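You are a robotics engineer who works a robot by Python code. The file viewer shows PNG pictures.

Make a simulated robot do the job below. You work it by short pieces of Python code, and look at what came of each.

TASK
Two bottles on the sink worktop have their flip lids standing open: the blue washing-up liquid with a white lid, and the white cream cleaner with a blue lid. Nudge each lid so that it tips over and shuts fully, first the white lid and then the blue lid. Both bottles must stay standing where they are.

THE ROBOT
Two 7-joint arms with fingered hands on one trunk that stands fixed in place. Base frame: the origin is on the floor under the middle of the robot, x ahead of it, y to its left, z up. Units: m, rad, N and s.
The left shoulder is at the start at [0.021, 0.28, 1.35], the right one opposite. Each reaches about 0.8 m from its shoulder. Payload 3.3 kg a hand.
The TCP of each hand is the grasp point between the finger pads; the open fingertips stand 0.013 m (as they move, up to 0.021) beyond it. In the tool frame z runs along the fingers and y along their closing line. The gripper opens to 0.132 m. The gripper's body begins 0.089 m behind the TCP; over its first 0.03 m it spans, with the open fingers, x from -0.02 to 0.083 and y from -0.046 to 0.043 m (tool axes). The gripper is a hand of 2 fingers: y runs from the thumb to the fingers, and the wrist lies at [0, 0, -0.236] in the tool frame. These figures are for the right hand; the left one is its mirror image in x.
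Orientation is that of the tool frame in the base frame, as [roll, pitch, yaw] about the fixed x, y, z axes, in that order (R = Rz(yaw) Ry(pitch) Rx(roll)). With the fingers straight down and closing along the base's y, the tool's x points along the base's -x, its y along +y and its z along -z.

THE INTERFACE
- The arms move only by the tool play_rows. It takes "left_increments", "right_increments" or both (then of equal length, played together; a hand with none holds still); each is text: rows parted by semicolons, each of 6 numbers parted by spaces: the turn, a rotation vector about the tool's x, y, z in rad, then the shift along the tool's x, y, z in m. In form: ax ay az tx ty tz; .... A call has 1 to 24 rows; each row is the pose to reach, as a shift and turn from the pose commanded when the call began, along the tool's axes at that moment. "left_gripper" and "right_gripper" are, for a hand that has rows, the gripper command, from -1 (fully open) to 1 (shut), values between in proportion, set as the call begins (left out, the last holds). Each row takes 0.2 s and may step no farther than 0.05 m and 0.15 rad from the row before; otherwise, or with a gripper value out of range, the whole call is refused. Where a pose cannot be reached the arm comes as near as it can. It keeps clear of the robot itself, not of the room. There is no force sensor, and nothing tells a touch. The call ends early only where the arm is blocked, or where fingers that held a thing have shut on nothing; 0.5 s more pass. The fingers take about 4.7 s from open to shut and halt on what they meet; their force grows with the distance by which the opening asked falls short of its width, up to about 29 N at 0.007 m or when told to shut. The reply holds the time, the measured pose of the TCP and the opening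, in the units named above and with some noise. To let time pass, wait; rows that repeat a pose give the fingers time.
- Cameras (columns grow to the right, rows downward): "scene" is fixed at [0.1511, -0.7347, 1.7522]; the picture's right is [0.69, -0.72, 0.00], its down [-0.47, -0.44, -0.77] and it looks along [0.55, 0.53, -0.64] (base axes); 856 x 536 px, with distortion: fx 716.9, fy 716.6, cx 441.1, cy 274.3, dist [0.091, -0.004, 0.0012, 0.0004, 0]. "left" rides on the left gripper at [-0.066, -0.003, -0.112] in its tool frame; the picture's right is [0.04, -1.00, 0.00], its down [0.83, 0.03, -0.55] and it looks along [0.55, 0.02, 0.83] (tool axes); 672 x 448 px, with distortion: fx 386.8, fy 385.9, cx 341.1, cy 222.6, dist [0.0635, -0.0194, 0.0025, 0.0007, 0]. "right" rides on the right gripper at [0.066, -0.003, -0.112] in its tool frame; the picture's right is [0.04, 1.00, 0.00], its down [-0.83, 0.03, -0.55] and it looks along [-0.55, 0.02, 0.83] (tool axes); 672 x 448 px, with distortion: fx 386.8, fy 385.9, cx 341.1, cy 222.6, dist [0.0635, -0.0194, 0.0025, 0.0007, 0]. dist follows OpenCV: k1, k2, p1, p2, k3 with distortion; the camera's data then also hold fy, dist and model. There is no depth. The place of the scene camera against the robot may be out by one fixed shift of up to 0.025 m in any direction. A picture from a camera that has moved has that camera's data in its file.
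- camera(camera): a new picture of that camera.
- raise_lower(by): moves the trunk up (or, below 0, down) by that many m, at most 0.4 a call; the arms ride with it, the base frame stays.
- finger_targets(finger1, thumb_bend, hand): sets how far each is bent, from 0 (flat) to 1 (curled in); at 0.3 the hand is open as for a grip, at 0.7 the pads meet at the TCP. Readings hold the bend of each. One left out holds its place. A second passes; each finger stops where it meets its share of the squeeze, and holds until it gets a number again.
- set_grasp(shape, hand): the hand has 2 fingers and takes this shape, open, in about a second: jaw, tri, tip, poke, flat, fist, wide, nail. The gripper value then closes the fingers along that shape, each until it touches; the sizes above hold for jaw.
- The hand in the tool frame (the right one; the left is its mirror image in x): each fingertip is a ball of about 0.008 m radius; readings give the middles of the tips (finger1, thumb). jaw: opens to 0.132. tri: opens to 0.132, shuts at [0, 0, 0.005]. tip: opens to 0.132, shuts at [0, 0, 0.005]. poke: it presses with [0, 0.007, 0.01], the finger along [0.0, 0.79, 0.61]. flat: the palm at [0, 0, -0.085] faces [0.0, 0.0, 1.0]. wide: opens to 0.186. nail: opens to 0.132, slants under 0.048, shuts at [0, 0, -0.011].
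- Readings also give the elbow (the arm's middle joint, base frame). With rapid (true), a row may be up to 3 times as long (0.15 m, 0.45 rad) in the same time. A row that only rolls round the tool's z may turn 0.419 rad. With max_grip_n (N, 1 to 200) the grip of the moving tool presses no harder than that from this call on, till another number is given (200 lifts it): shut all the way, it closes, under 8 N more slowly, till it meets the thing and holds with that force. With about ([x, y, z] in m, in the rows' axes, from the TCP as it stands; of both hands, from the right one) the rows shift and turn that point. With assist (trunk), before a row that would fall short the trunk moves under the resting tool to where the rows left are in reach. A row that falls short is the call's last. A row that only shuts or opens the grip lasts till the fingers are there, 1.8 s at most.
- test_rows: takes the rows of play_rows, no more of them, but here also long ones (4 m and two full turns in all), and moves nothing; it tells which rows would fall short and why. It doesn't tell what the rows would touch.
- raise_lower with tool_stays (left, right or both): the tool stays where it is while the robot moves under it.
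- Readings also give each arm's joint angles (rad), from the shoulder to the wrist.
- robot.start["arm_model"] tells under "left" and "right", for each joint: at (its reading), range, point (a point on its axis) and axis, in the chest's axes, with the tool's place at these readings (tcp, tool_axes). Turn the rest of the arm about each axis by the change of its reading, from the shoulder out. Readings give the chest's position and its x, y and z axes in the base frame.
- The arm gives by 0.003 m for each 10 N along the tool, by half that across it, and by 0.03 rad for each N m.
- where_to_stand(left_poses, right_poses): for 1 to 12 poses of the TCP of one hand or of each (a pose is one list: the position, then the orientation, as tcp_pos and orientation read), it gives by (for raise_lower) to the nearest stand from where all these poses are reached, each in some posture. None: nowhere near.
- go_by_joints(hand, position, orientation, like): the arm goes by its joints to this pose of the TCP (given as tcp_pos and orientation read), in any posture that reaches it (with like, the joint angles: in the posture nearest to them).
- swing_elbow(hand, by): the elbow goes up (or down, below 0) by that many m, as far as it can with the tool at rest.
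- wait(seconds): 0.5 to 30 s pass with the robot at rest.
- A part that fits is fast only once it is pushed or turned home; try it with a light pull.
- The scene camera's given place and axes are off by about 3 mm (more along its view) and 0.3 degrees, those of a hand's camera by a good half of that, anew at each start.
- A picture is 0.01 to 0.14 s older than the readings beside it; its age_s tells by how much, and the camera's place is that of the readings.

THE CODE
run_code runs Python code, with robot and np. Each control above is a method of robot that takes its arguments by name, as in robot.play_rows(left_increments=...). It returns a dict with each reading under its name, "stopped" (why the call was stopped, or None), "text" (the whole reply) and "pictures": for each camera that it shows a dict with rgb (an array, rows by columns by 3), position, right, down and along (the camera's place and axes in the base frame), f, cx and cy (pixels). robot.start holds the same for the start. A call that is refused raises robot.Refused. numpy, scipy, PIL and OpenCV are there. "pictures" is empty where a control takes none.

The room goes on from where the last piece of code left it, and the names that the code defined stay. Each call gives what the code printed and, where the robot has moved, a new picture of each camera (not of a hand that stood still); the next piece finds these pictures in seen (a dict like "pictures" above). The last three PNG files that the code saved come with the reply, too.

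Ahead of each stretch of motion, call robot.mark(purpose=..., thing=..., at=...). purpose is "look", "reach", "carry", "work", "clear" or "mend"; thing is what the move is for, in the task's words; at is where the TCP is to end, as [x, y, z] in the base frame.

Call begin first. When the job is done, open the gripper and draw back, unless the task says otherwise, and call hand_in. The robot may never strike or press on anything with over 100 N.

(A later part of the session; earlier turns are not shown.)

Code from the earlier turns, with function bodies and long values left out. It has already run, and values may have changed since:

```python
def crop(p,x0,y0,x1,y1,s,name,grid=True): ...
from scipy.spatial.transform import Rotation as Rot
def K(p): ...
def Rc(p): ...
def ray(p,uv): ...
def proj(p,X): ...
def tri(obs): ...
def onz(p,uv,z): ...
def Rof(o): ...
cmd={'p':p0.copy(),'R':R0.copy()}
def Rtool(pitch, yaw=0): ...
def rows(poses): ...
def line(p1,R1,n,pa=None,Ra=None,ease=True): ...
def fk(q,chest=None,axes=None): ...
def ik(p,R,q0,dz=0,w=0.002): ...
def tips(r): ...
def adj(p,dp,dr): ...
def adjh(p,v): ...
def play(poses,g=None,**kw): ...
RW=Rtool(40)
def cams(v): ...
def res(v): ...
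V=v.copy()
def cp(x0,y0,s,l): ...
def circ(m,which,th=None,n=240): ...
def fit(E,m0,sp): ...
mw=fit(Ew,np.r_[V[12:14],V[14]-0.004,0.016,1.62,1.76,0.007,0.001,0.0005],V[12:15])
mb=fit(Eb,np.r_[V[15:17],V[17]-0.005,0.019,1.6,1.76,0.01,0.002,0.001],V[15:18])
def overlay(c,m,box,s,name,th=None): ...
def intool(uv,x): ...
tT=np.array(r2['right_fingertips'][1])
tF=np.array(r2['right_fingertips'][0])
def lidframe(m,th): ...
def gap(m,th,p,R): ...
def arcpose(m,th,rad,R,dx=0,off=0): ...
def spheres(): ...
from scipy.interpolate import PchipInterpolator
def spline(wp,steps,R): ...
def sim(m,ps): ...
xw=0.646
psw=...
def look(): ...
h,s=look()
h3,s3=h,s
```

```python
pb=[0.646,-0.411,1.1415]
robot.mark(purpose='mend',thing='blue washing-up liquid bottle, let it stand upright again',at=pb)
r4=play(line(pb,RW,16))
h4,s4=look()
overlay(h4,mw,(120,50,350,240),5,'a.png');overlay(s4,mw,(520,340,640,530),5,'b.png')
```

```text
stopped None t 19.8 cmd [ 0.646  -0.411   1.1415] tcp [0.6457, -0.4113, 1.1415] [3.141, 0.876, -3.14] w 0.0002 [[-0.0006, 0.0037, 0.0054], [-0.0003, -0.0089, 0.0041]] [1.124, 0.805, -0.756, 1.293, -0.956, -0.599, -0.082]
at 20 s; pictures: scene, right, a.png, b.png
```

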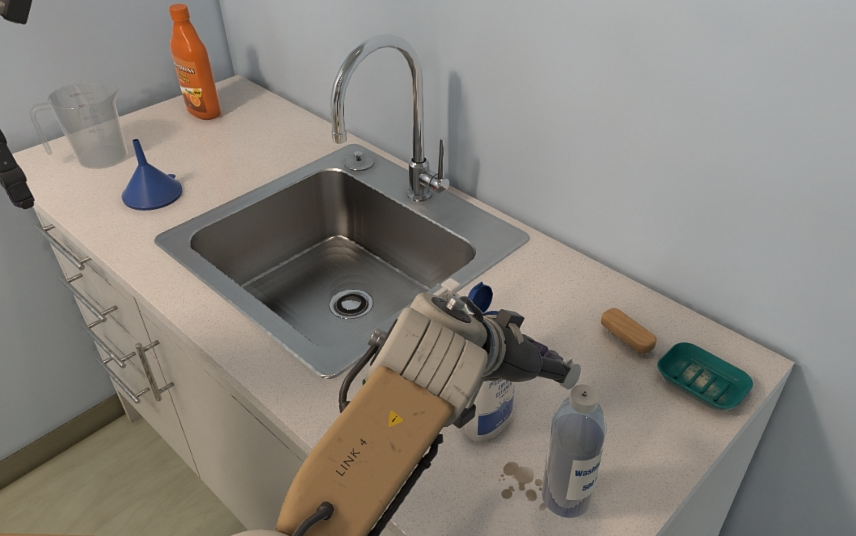

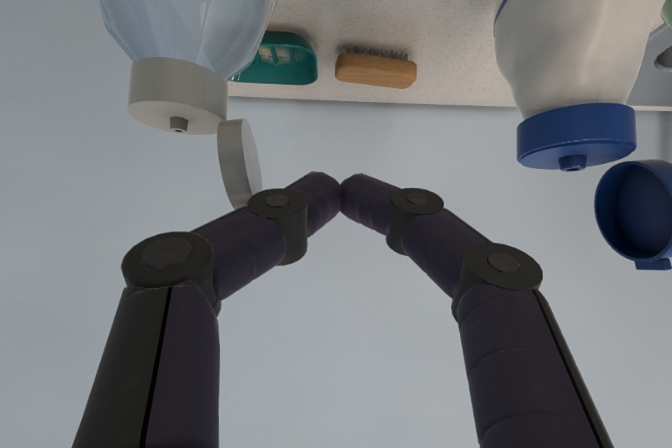

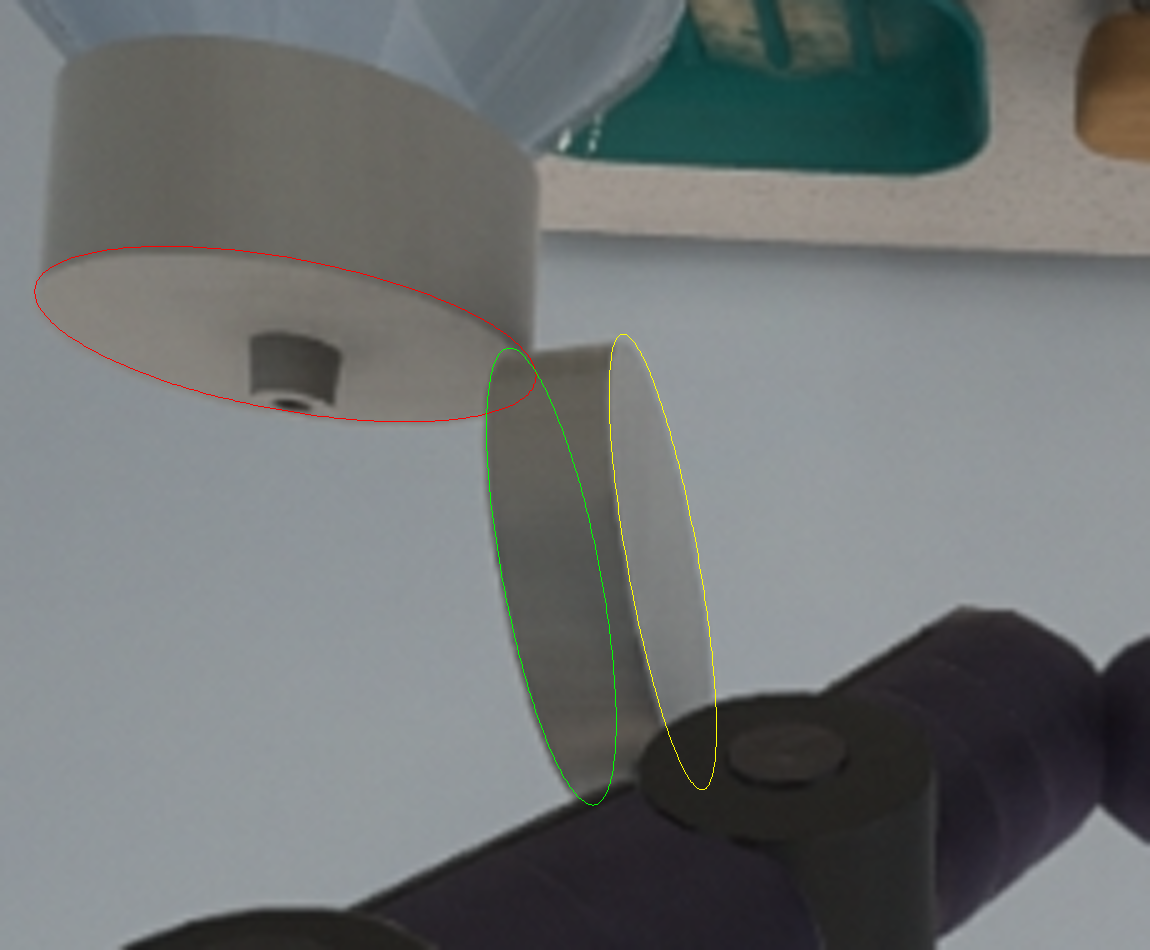

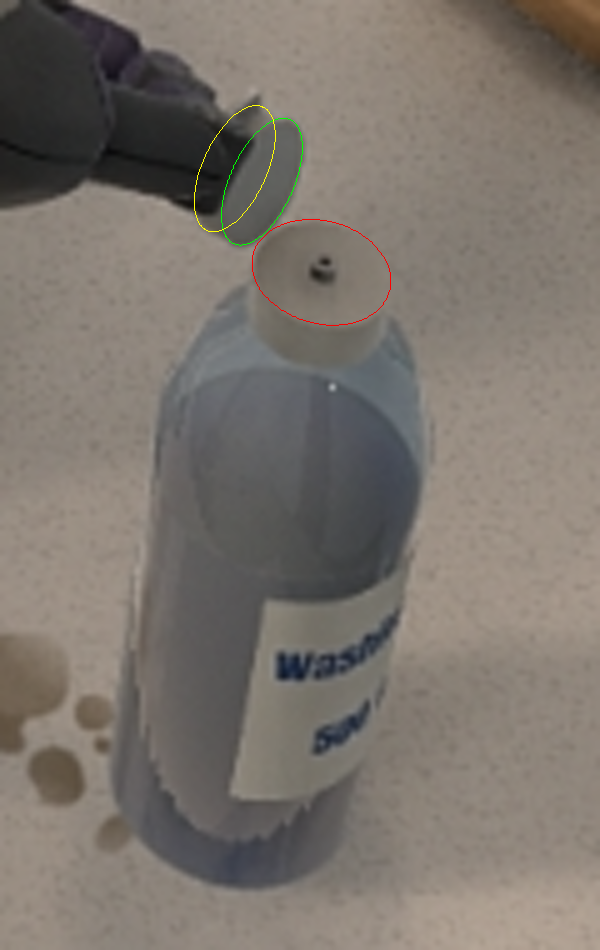

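```python
from scipy.spatial.transform import Slerp, RotationSpline
PIT=30
def pinchpose(T,F,pit=PIT,tz=0.008):
    T=np.array(T);F=np.array(F);d=F-T;phi=np.arctan2(d[2],d[1]);R=Rot.from_euler('x',phi).as_matrix()@Rtool(pit)
    return (T+F)/2-R[:,2]*tz,R,np.linalg.norm(d),np.degrees(phi)
def Fpos(m,th,rad,off=0):
    H,d,n,a=lidframe(m,np.radians(th));return H+d*rad+n*(m[6]+0.008+off)
def gval(d): return 1-2*(d-0.0165)/0.132
Tw=np.array([mw[0],mw[1]-mw[3]-0.008,1.108])
pS,RS,dS,ph=pinchpose(Tw+[0,-0.006,0],Fpos(mw,100,0.026,0.007));print(pS,dS,ph,gval(dS))
plan=[pinchpose(Tw,Fpos(mw,th,0.019+0.007*th/100)) for th in (100,70,40,20,0)]
for a in plan: print(a[0],round(a[2],4),round(a[3],1))
def path(wp,steps):
    T=np.r_[0,np.cumsum(steps)]
    X=np.array([np.r_[cmd['p'],0,0,0]]+[np.r_[p,Rot.from_matrix(cmd['R'].T@R).as_rotvec()] for p,R in wp])
    f=PchipInterpolator(T,X,axis=0);return [(f(t)[:3],cmd['R']@Rot.from_rotvec(f(t)[3:]).as_matrix()) for t in range(1,T[-1]+1)]
RA=Rot.from_euler('x',6,degrees=True).as_matrix()@Rtool(37);pA=np.array([0.604,-0.42,1.142])
Tb=np.array([mb[0],mb[1]-mb[3]-0.008,1.109])
planb=[pinchpose(Tb,Fpos(mb,th,0.024+0.008*th/100)) for th in (100,70,40,0)]
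allp=[(pA,RA),(pS+[-0.038,0,0.006],RS),(pS,RS)]+[(a[0],a[1]) for a in plan]+[(plan[-1][0]+[-0.03,0,0.05],RS)]+[(a[0],a[1]) for a in planb]
print(robot.test_rows(right_increments=rows(allp))['text'])
q=np.array(r4['right_joint angles'])
for p,R in allp:
    q,e,el=ik(p,R,q);print(p,q.round(2),round(e,4),el.round(2))
```

```text
[ 0.6423 -0.4635  1.1261] 0.07712536549306402 21.8841900970051 0.08143385616569665
[ 0.6423 -0.4642  1.1265] 0.0659 27.1
[ 0.6423 -0.4715  1.1286] 0.0571 37.5
[ 0.6423 -0.4785  1.1272] 0.046 45.6
[ 0.6422 -0.4822  1.1249] 0.038 48.7
[ 0.6422 -0.4848  1.1219] 0.0301 48.4
every row is in reach
right fingertips at the last pose, as now bent (base frame): [[0.667, -0.335, 1.126], [0.666, -0.343, 1.117]]
[ 0.604 -0.42   1.142] [ 0.95  0.97 -0.67  1.53 -0.91 -0.51  0.06] 0.0 [ 0.18 -0.51  1.26]
[ 0.6043 -0.4635  1.1321] [ 0.72  1.06 -0.54  1.41 -0.64 -0.16  0.06] 0.0 [ 0.14 -0.53  1.25]
[ 0.6423 -0.4635  1.1261] [ 0.88  0.93 -0.62  1.17 -0.66 -0.13 -0.07] 0.0 [ 0.18 -0.5   1.25]
[ 0.6423 -0.4642  1.1265] [ 0.88  0.92 -0.59  1.11 -0.67 -0.05 -0.03] 0.0 [ 0.18 -0.5   1.25]
[ 0.6423 -0.4715  1.1286] [ 0.9   0.9  -0.56  0.96 -0.72  0.11  0.02] 0.0 [ 0.19 -0.5   1.25]
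[ 0.6423 -0.4785  1.1272] [ 0.94  0.88 -0.56  0.8  -0.75  0.26  0.03] 0.0 [ 0.19 -0.49  1.25]
[ 0.6422 -0.4822  1.1249] [ 0.98  0.86 -0.59  0.7  -0.76  0.34  0.03] 0.0 [ 0.2  -0.49  1.26]
[ 0.6422 -0.4848  1.1219] [ 0.99  0.86 -0.61  0.68 -0.76  0.36  0.02] 0.0 [ 0.2  -0.49  1.26]
[ 0.6122 -0.4848  1.1719] [ 0.9   1.09 -0.61  1.32 -0.74 -0.11  0.07] 0.0 [ 0.15 -0.53  1.27]
[ 0.663  -0.3151  1.1318] [ 0.89  0.73 -0.7   1.37 -0.56 -0.4   0.14] 0.0 [ 0.21 -0.46  1.22]
[ 0.663  -0.324   1.1338] [ 0.85  0.74 -0.63  1.32 -0.56 -0.25  0.23] 0.0 [ 0.2  -0.46  1.22]
[ 0.663  -0.3322  1.1317] [ 0.81  0.74 -0.57  1.25 -0.55 -0.12  0.28] 0.0 [ 0.2  -0.47  1.21]
[ 0.6629 -0.3391  1.1248] [ 0.8   0.74 -0.57  1.21 -0.54 -0.07  0.27] 0.0 [ 0.2  -0.47  1.21]
at 20 s; pictures: scene
```

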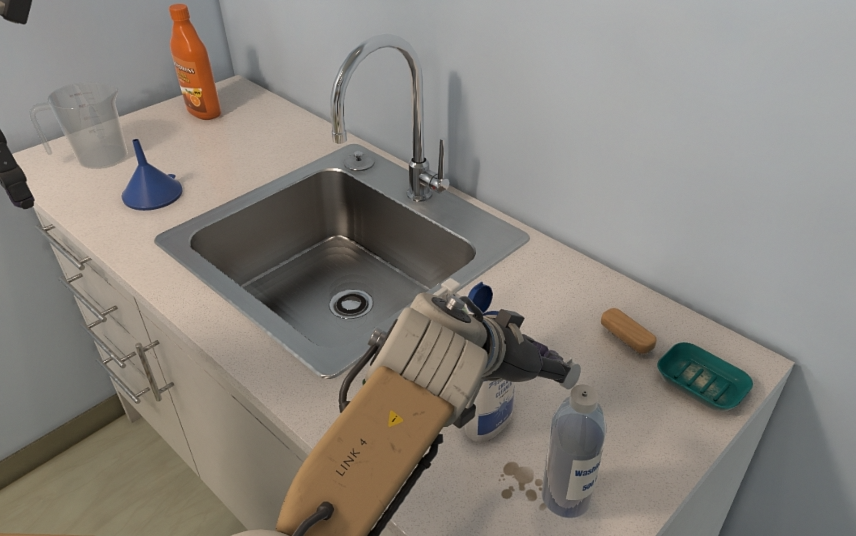

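```python
pB=pS+[-0.024,0,0.004]
robot.mark(purpose='reach',thing='white lid, with the thumb at the cap of the washing-up liquid',at=pB.tolist())
r=play(path([(pA,RA)],[5]))
r5=play(path([(pS+[-0.036,0.004,0.007],RS),(pB,RS)],[10,3]),0.06)
h5,s5=look()
print(tips(r5),Tw,Fpos(mw,100,0.026))
overlay(h5,mw,(180,80,500,300),3,'a.png')
```

```text
stopped None t 21.3 cmd [ 0.604 -0.42   1.142] tcp [0.6037, -0.4203, 1.1426] [2.97, 0.918, 3.004] w 0.0007 [[-0.0006, 0.0037, 0.0054], [-0.0003, -0.0089, 0.0041]] [0.942, 0.979, -0.656, 1.559, -0.918, -0.524, 0.075]
stopped None t 24.3 cmd [ 0.6183 -0.4635  1.1301] tcp [0.6187, -0.4635, 1.129] [2.469, 0.934, 2.574] w 0.0623 [[0.0002, 0.0387, 0.0058], [-0.0004, -0.0403, 0.0048]] [0.764, 1.023, -0.559, 1.363, -0.649, -0.169, 0.024]
[[ 0.6235 -0.4264  1.1405]
 [ 0.6231 -0.5002  1.1122]] [ 0.6492 -0.4917  1.108 ] [ 0.6492 -0.4331  1.138 ]
at 24 s; pictures: scene, right, a.png
```

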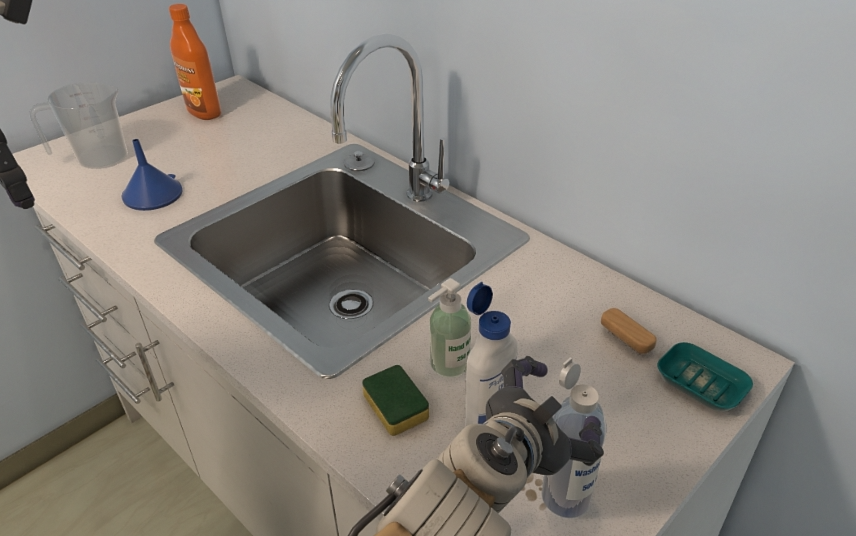

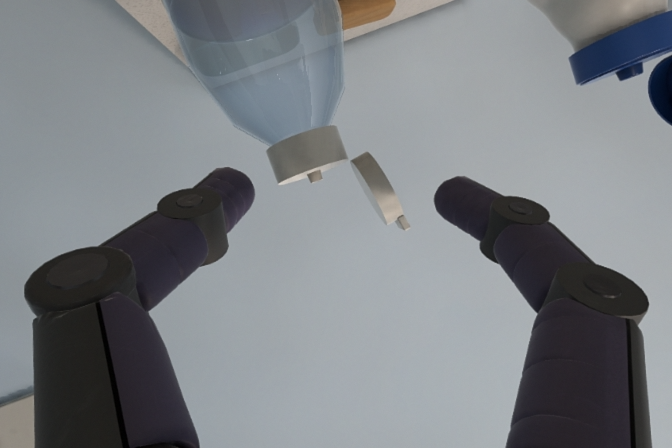

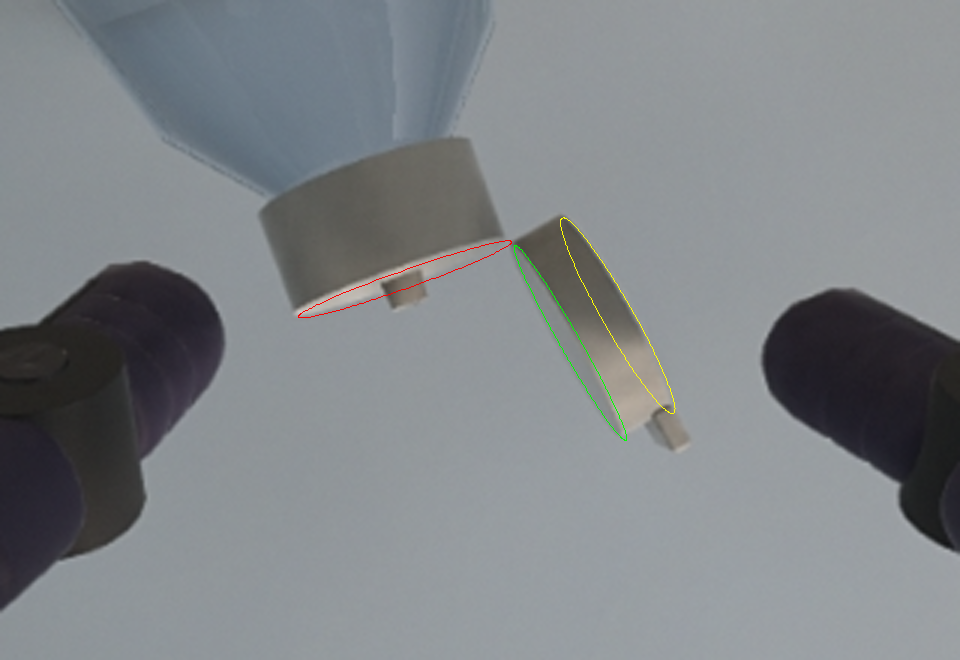

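```python
def pinchpose(T,F,pit=PIT):
    T=np.array(T);F=np.array(F);d=F-T;phi=np.arctan2(d[2],d[1]);R=Rot.from_euler('x',phi).as_matrix()@Rtool(pit)
    return (T+F)/2-R@np.array([0,-0.0008,0.0055]),R,np.linalg.norm(d),np.degrees(phi)
Tw=np.array([mw[0],mw[1]-mw[3]-0.0085,1.1075])
a=pinchpose(Tw+[0,-0.004,0],Fpos(mw,100,0.026,0.004))
robot.mark(purpose='reach',thing='white lid, with the thumb at the cap of the washing-up liquid',at=a[0].tolist())
r=play(line(a[0],a[1],4),gval(a[2]));print(tips(r))
a=pinchpose(Tw,Fpos(mw,75,0.0245))
robot.mark(purpose='work',thing='white lid of the blue washing-up liquid',at=a[0].tolist())
r6=play(line(a[0],a[1],3,ease=False),gval(a[2]));print(tips(r6),Tw,Fpos(mw,75,0.0245),a[2])
h6,s6=look()
overlay(h6,mw,(200,100,480,290),4,'a.png',np.radians(75));overlay(s6,mw,(520,340,640,530),5,'b.png',np.radians(75))
```

```text
stopped None t 25.6 cmd [ 0.6445 -0.4631  1.1252] tcp [0.6441, -0.4646, 1.1247] [2.417, 0.909, 2.534] w 0.0565 [[-0.0001, 0.0355, 0.0055], [0.0001, -0.0372, 0.0047]] [0.873, 0.929, -0.597, 1.161, -0.672, -0.106, -0.051]
[[ 0.6488 -0.4311  1.1367]
 [ 0.6482 -0.4976  1.1073]]
stopped None t 26.8 cmd [ 0.6444 -0.4692  1.1278] tcp [0.6458, -0.4707, 1.128] [2.165, 0.775, 2.342] w 0.0252 [[-0.0003, 0.0149, 0.0034], [-0.0001, -0.0171, 0.0014]] [0.881, 0.906, -0.539, 1.011, -0.716, 0.073, 0.016]
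[[ 0.6489 -0.4578  1.1357]
 [ 0.6471 -0.4841  1.1174]] [ 0.6492 -0.4922  1.1075] [ 0.6492 -0.4442  1.1427] 0.05954363366473599
at 27 s; pictures: scene, right, a.png, b.png
```

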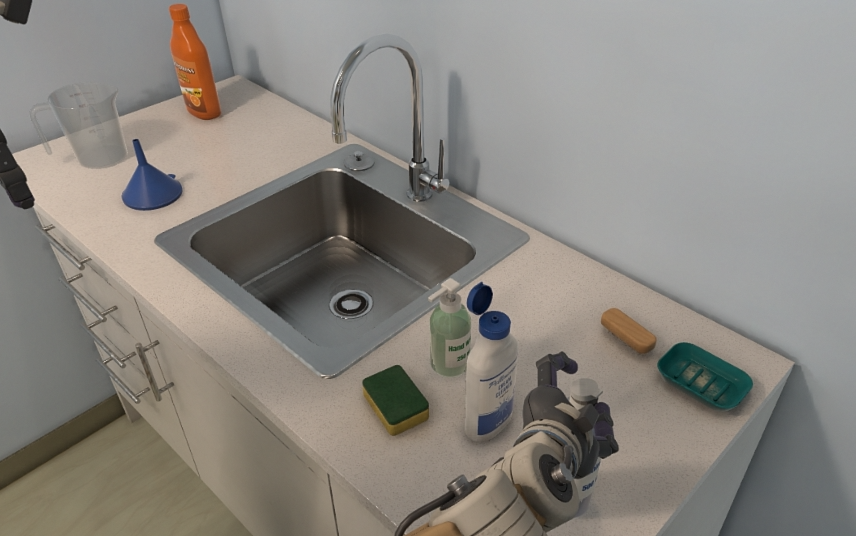

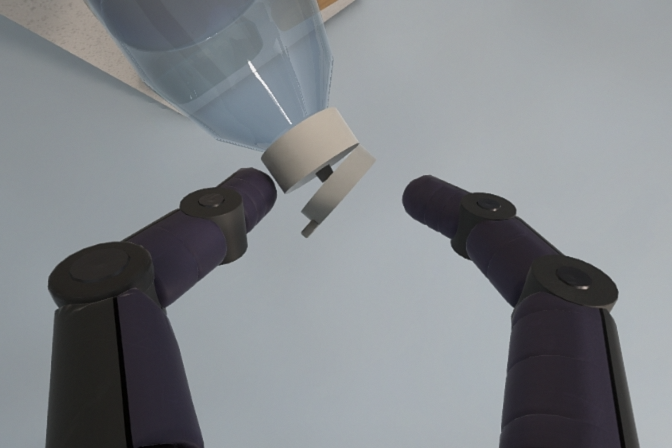

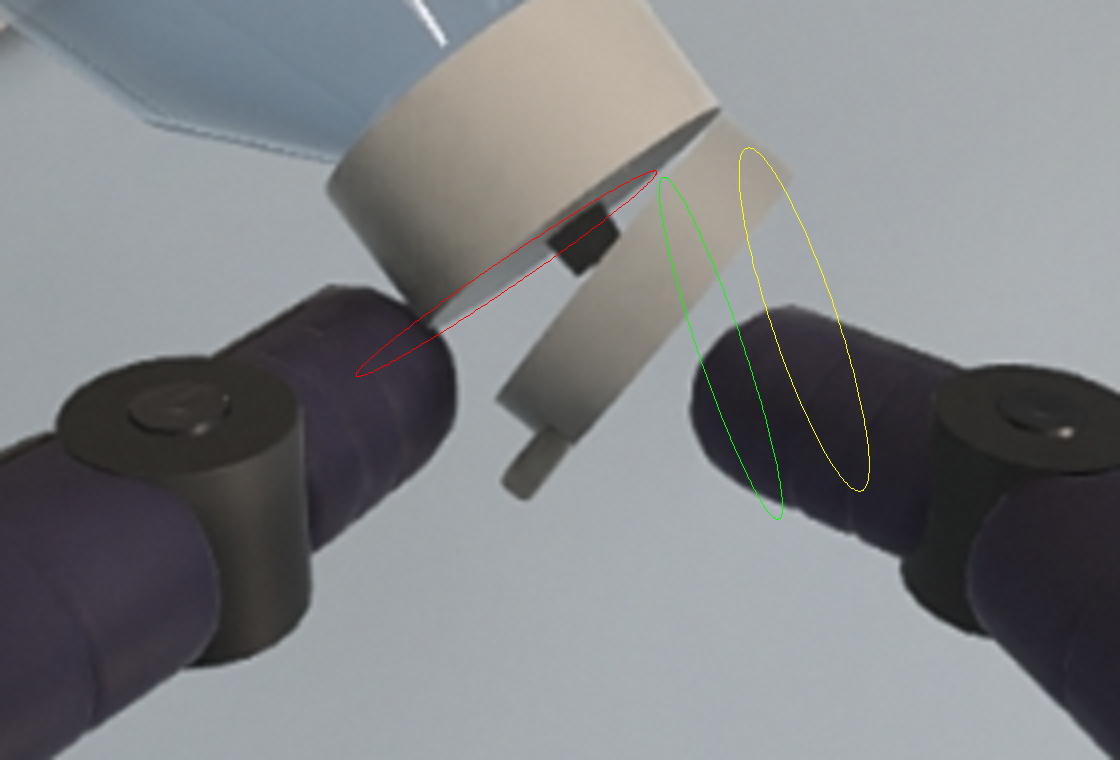

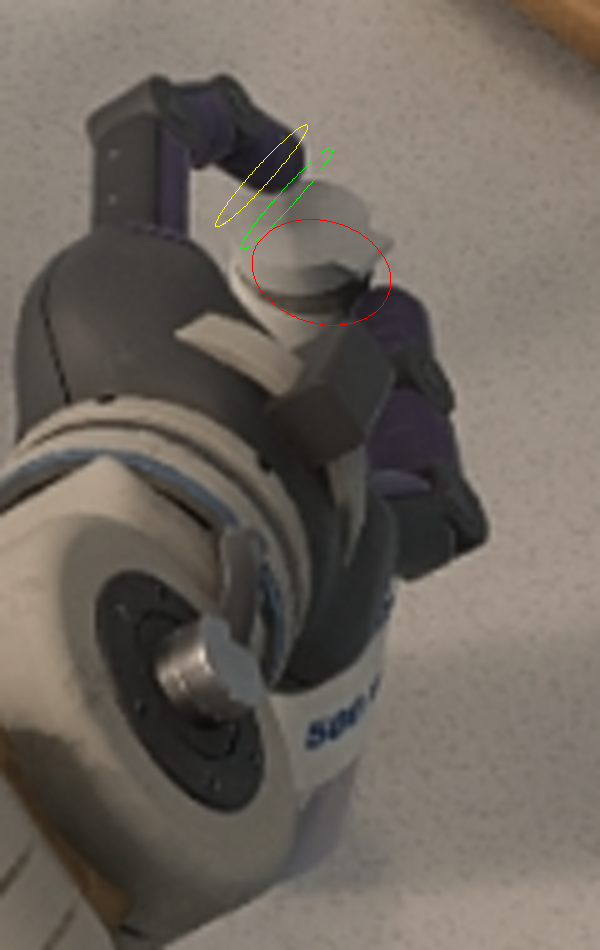

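```python
c=robot.camera(camera='right');print(c['text'])
h7,s7=look()
overlay(h7,mw,(200,90,480,290),4,'a.png',np.radians(17));overlay(s7,mw,(520,340,640,530),5,'b.png',np.radians(17))
```

```text
taken
at 27 s; pictures: a.png, b.png
```

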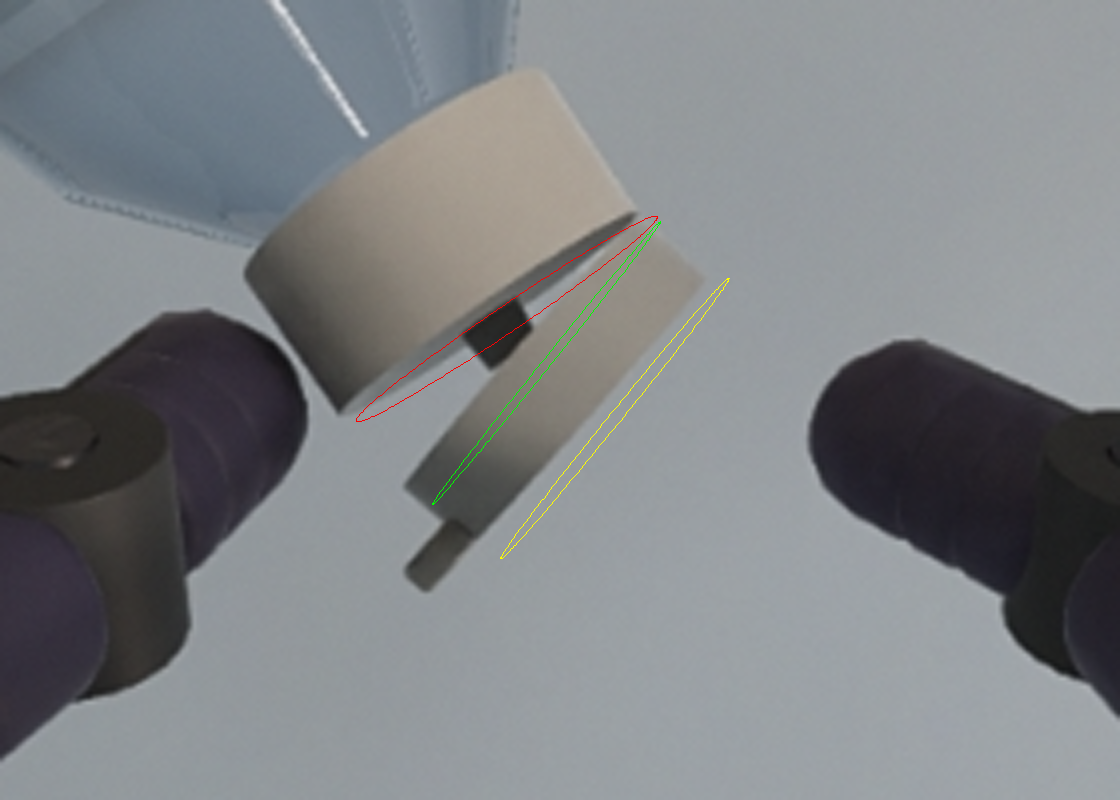

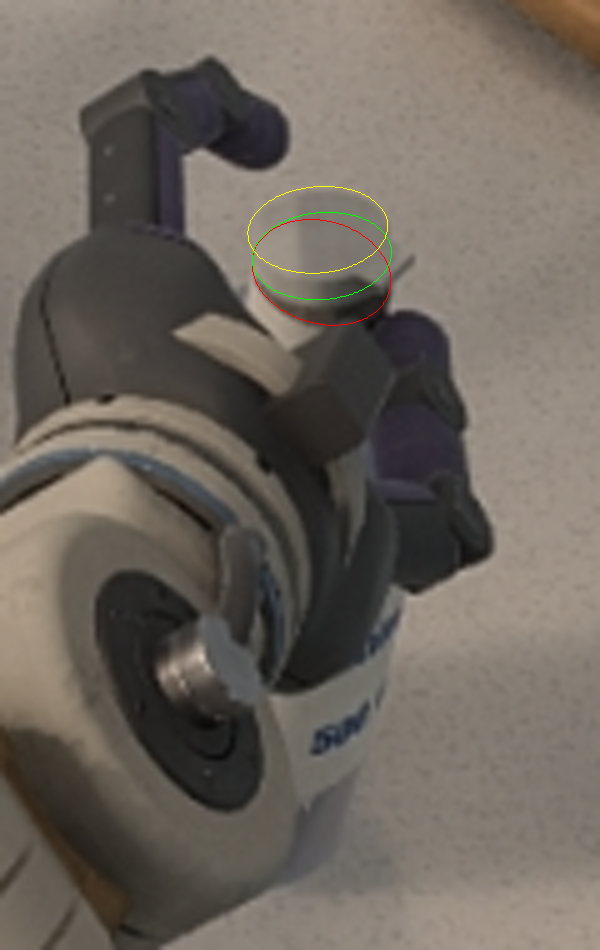

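```python
def fingerpose(F,phi,d,pit=PIT):
    R=Rot.from_euler('x',phi,degrees=True).as_matrix()@Rtool(pit)
    return np.array(F)-R@np.array([0,d/2-0.0008,0.0055]),R
dW=a[2]
wp=[fingerpose([mw[0],-0.4690,1.1415],24,dW),fingerpose([mw[0],-0.4720,1.1345],22,dW),fingerpose([mw[0],-0.4728,1.1275],22,dW)]
ps=path(wp,[5,2,4]);print(robot.test_rows(right_increments=rows(ps))['text'])
robot.mark(purpose='work',thing='white lid of the blue washing-up liquid',at=ps[-1][0].tolist())
r8=play(ps);print(tips(r8))
h8,s8=look()
overlay(h8,mw,(300,50,560,260),4,'a.png',0);overlay(s8,mw,(520,340,640,530),5,'b.png',0)
```

```text
every row is in reach
right fingertips at the last pose, as now bent (base frame): [[0.649, -0.474, 1.127], [0.649, -0.531, 1.105]]
stopped None t 29.9 cmd [ 0.6444 -0.5007  1.1192] tcp [0.6443, -0.501, 1.1213] [2.456, 0.934, 2.566] w 0.044 [[0.0003, 0.031, 0.0046], [0.0004, -0.0309, 0.0054]] [0.927, 0.942, -0.632, 1.011, -0.681, -0.003, -0.147]
[[ 0.648  -0.4713  1.1306]
 [ 0.649  -0.5285  1.1069]]
at 30 s; pictures: scene, right, a.png, b.png
```

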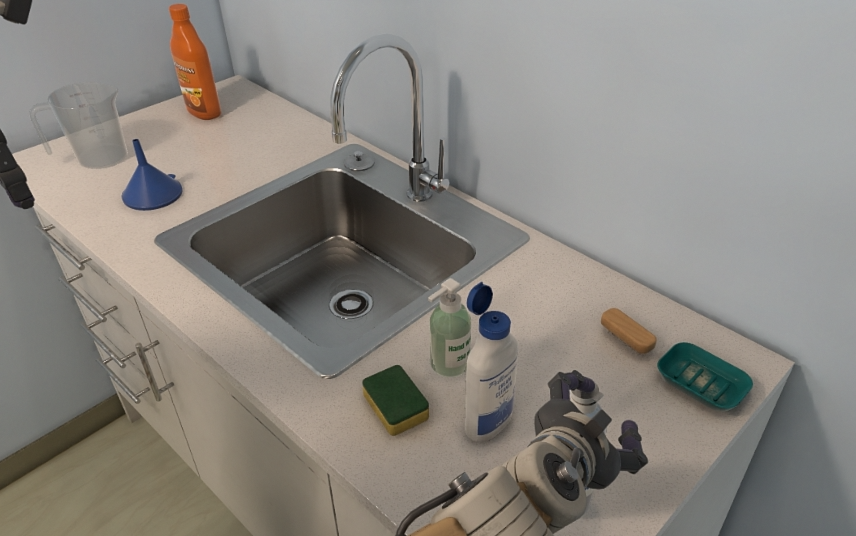

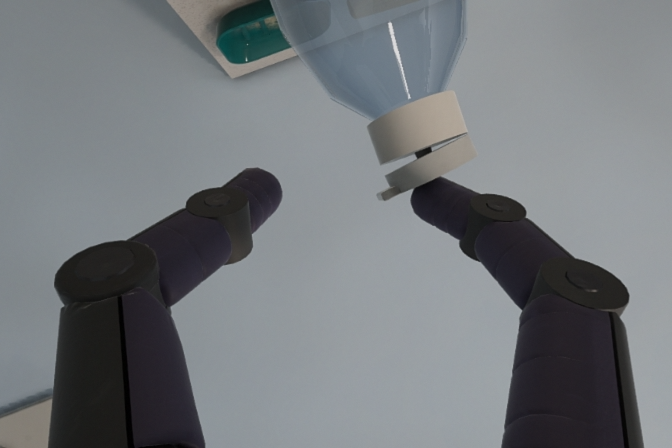

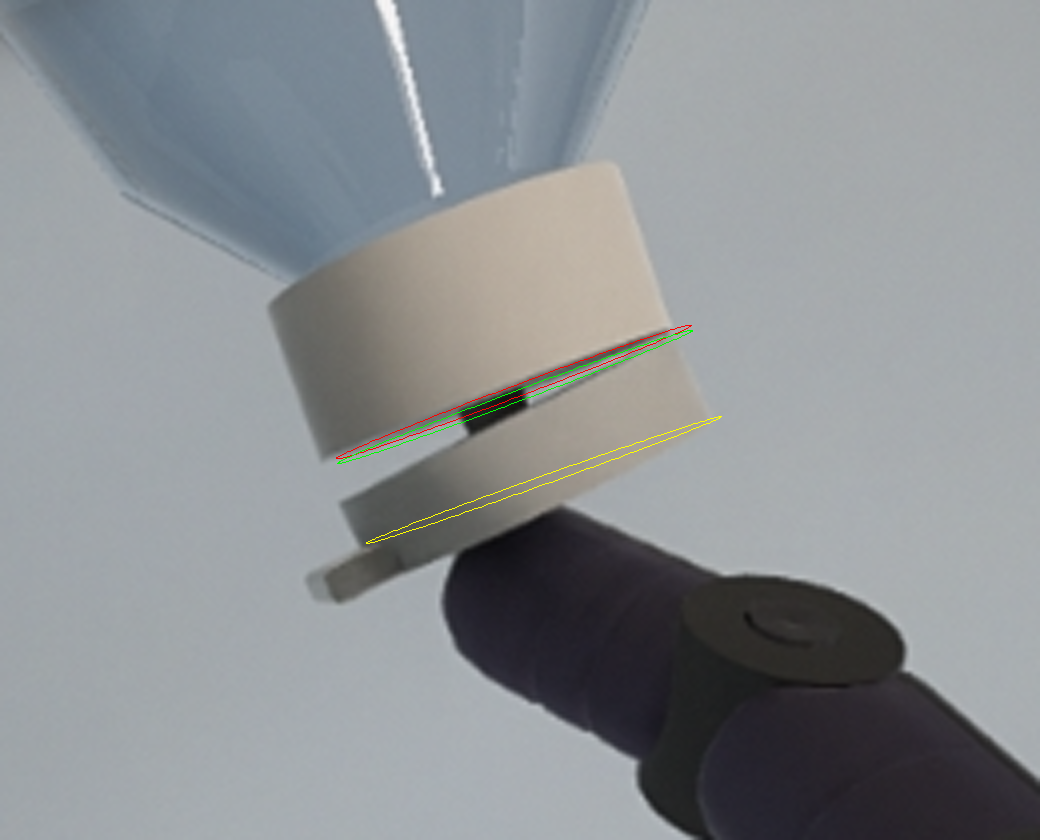

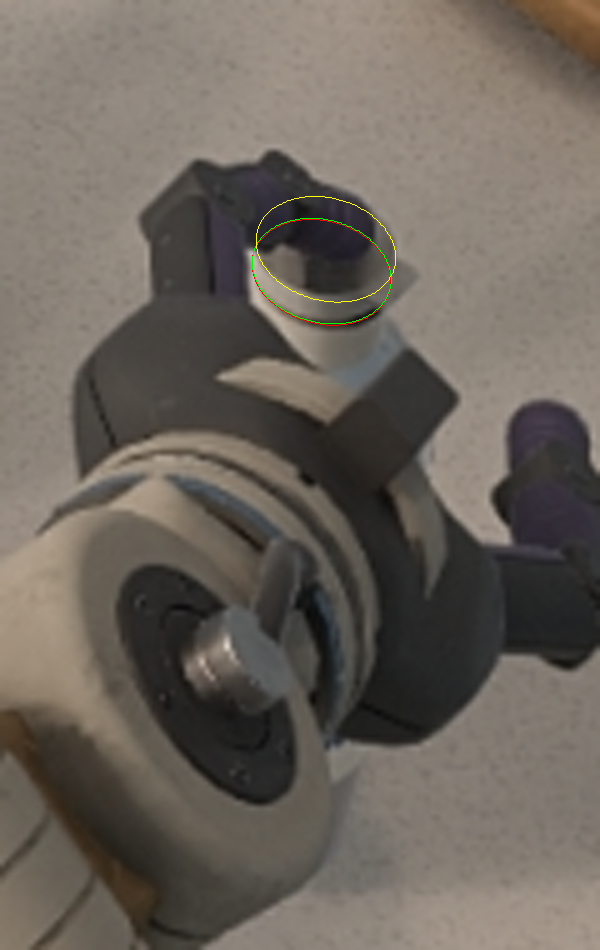

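```python
pe=cmd['p']+[0,0,-0.005]
robot.mark(purpose='work',thing='white lid of the blue washing-up liquid',at=pe.tolist())
r9=play(line(pe,cmd['R'],3,ease=False));print(tips(r9))
h9,s9=look()
overlay(h9,mw,(300,50,560,260),4,'a.png',0);overlay(s9,mw,(520,340,640,530),5,'b.png',0)
```

```text
stopped None t 30.9 cmd [ 0.6444 -0.5007  1.1142] tcp [0.6447, -0.5016, 1.1201] [2.442, 0.937, 2.554] w 0.0426 [[-0.0003, 0.0301, 0.0047], [0.0004, -0.0309, 0.0054]] [0.92, 0.937, -0.63, 1.0, -0.668, 0.009, -0.152]
[[ 0.6487 -0.473   1.1297]
 [ 0.6494 -0.529   1.1055]]
at 31 s; pictures: scene, a.png, b.png
```

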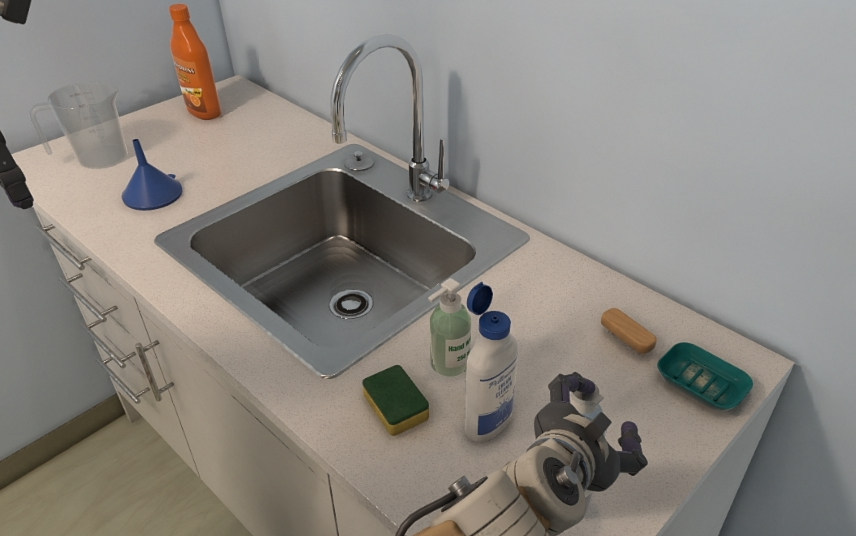

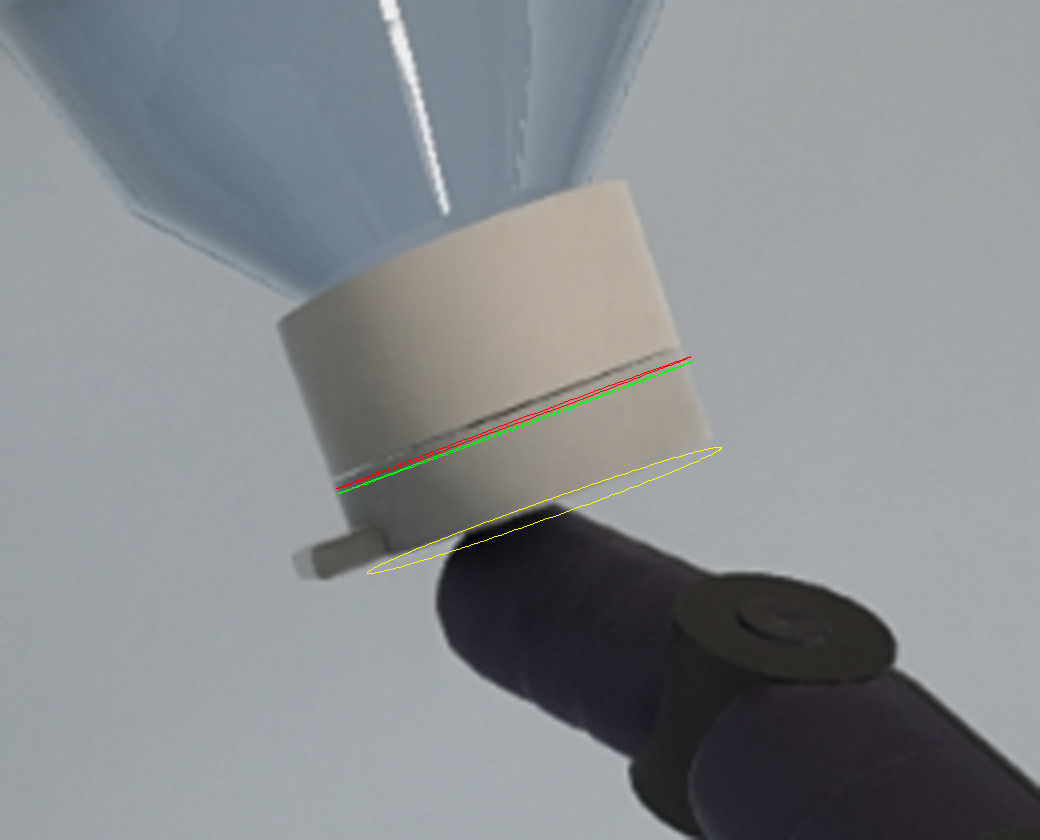

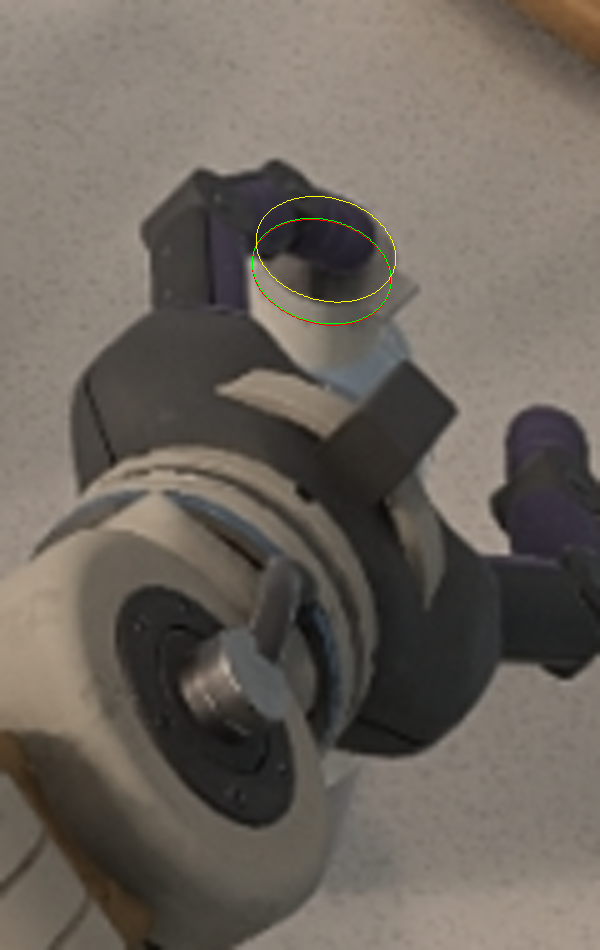

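```python
Tb=np.array([mb[0],mb[1]-mb[3]-0.0085,1.1085])
aS=pinchpose(Tb+[0,-0.006,0],Fpos(mb,100,0.030,0.007));print(aS[0],aS[2:])
pL=np.array([0.622,-0.485,1.156])
robot.mark(purpose='clear',thing='white lid of the blue washing-up liquid',at=pL.tolist())
r10=play(path([(cmd['p']+[0,0,0.02],cmd['R']),(pL,aS[1])],[3,3]))
h10,s10=look()
overlay(h10,mw,(220,0,480,210),4,'a.png',0);crop(h10,220,0,480,210,4,'b.png');overlay(s10,mw,(520,340,640,530),5,'c.png',0)
```

```text
[ 0.6652 -0.3135  1.1293] (np.float64(0.08859567370148995), np.float64(23.94818457527023))
stopped None t 32.7 cmd [ 0.622 -0.485  1.156] tcp [0.6217, -0.4827, 1.1572] [2.412, 0.91, 2.527] w 0.0422 [[-0.0002, 0.0291, 0.0056], [-0.0003, -0.0298, 0.0055]] [0.859, 1.038, -0.548, 1.271, -0.74, -0.096, 0.033]
at 33 s; pictures: scene, right, a.png, b.png, c.png
```

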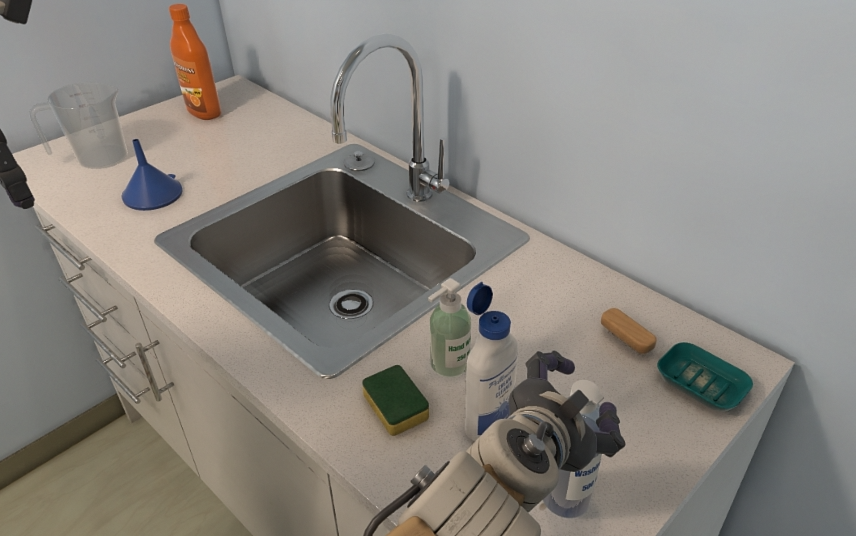

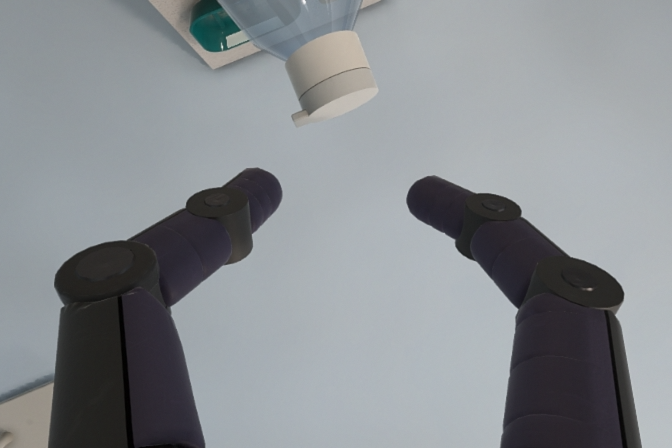

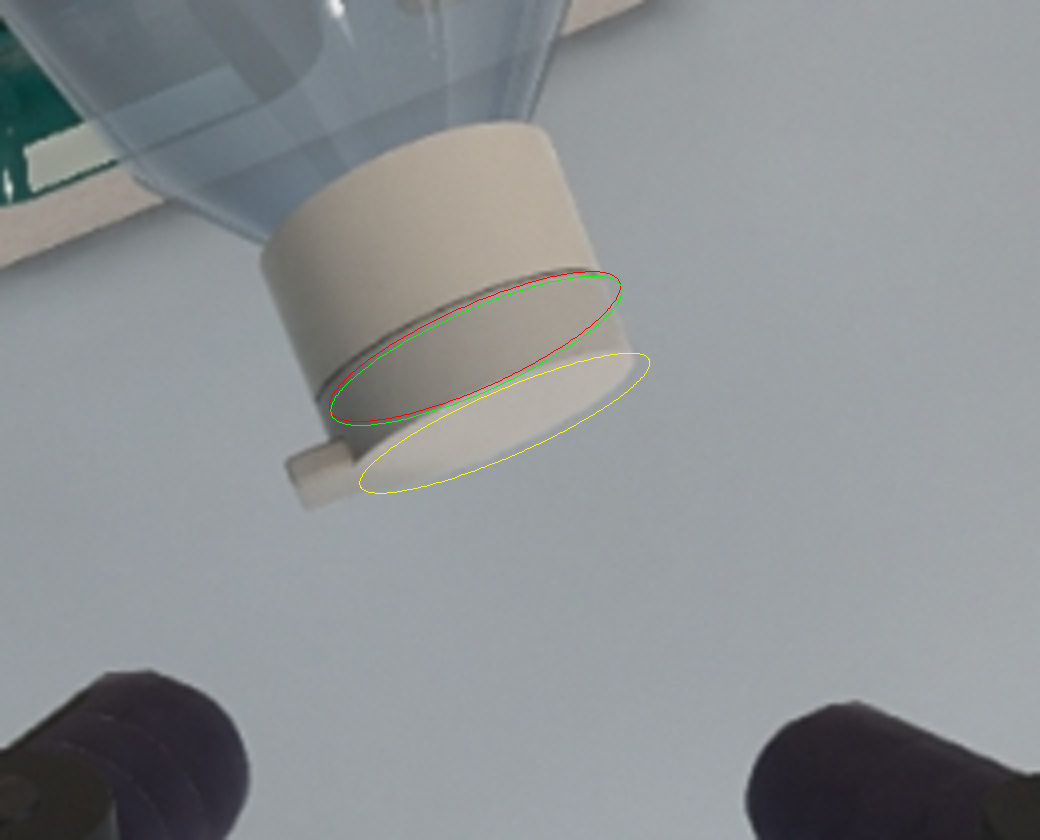

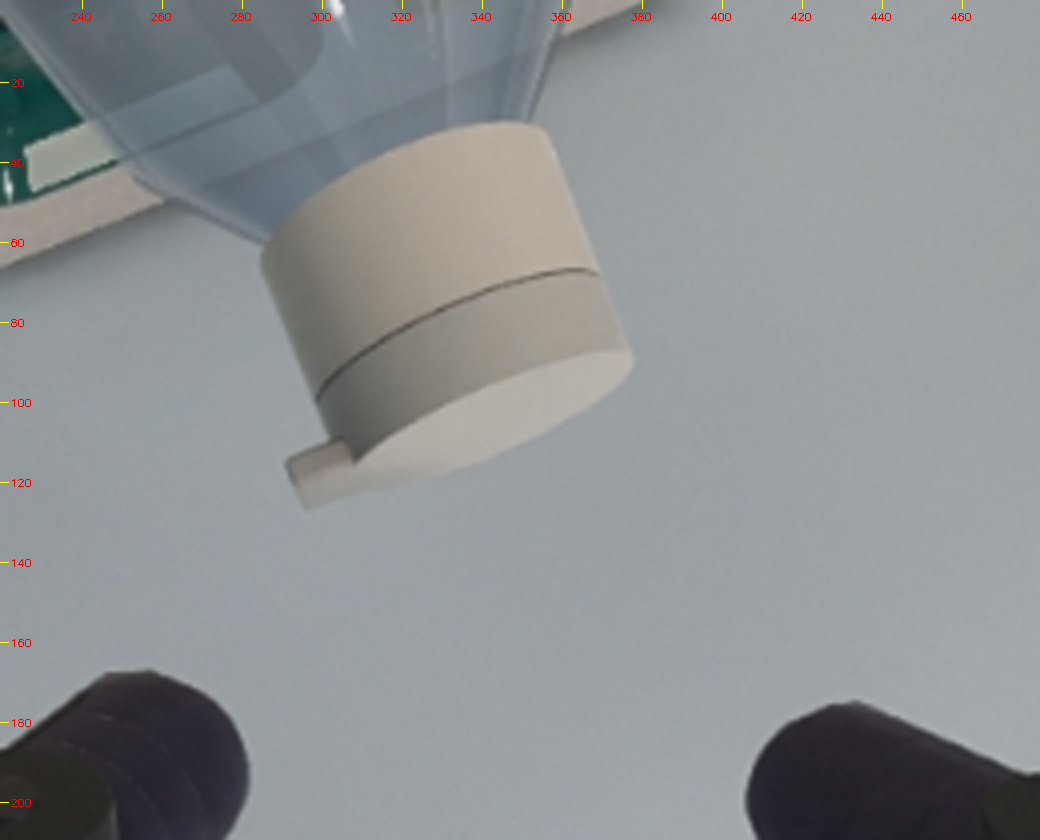

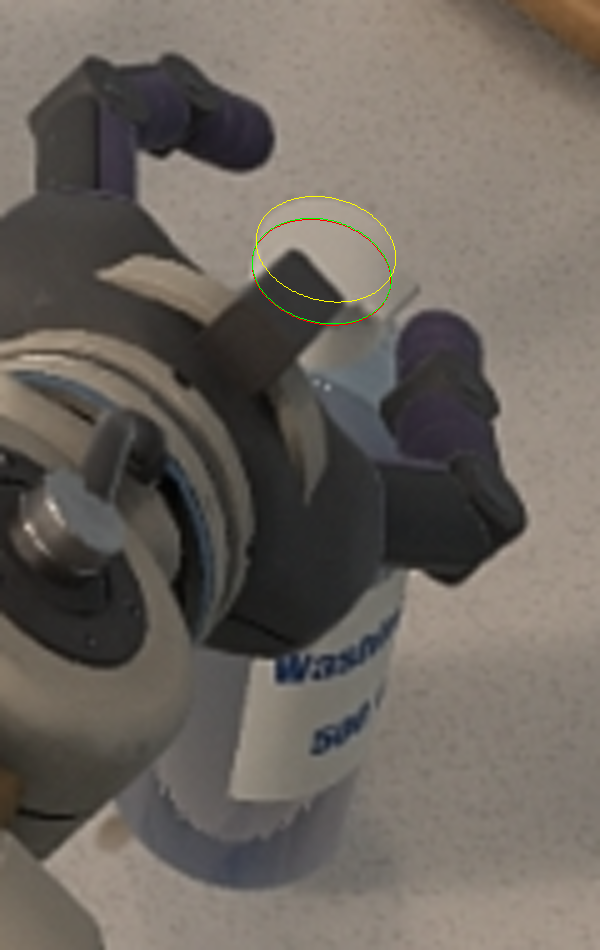

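```python
pP=aS[0]+[-0.026,0,0.004]
ps=path([([0.617,-0.41,1.158],aS[1]),([0.622,-0.328,1.141],aS[1]),(pP,aS[1])],[4,4,3])
print(robot.test_rows(right_increments=rows(ps))['text'])
robot.mark(purpose='reach',thing='blue lid, with the thumb at the cap of the cream cleaner',at=pP.tolist())
r11=play(ps,gval(aS[2]));print(tips(r11))
h11,s11=look()
overlay(h11,mb,(230,80,470,280),4,'a.png');crop(h11,230,80,470,280,5,'b.png');overlay(s11,mb,(440,270,560,460),5,'c.png')
```

```text
every row is in reach
right fingertips at the last pose, as now bent (base frame): [[0.644, -0.286, 1.143], [0.644, -0.34, 1.119]]
stopped None t 35.3 cmd [ 0.6392 -0.3135  1.1333] tcp [0.6411, -0.3143, 1.1338] [2.414, 0.911, 2.53] w 0.0718 [[-0.0005, 0.0439, 0.0055], [-0.0001, -0.0446, 0.0047]] [0.84, 0.782, -0.674, 1.555, -0.604, -0.545, 0.148]
[[ 0.646  -0.2733  1.1496]
 [ 0.6453 -0.3541  1.1135]]
at 35 s; pictures: scene, right, a.png, b.png, c.png
```

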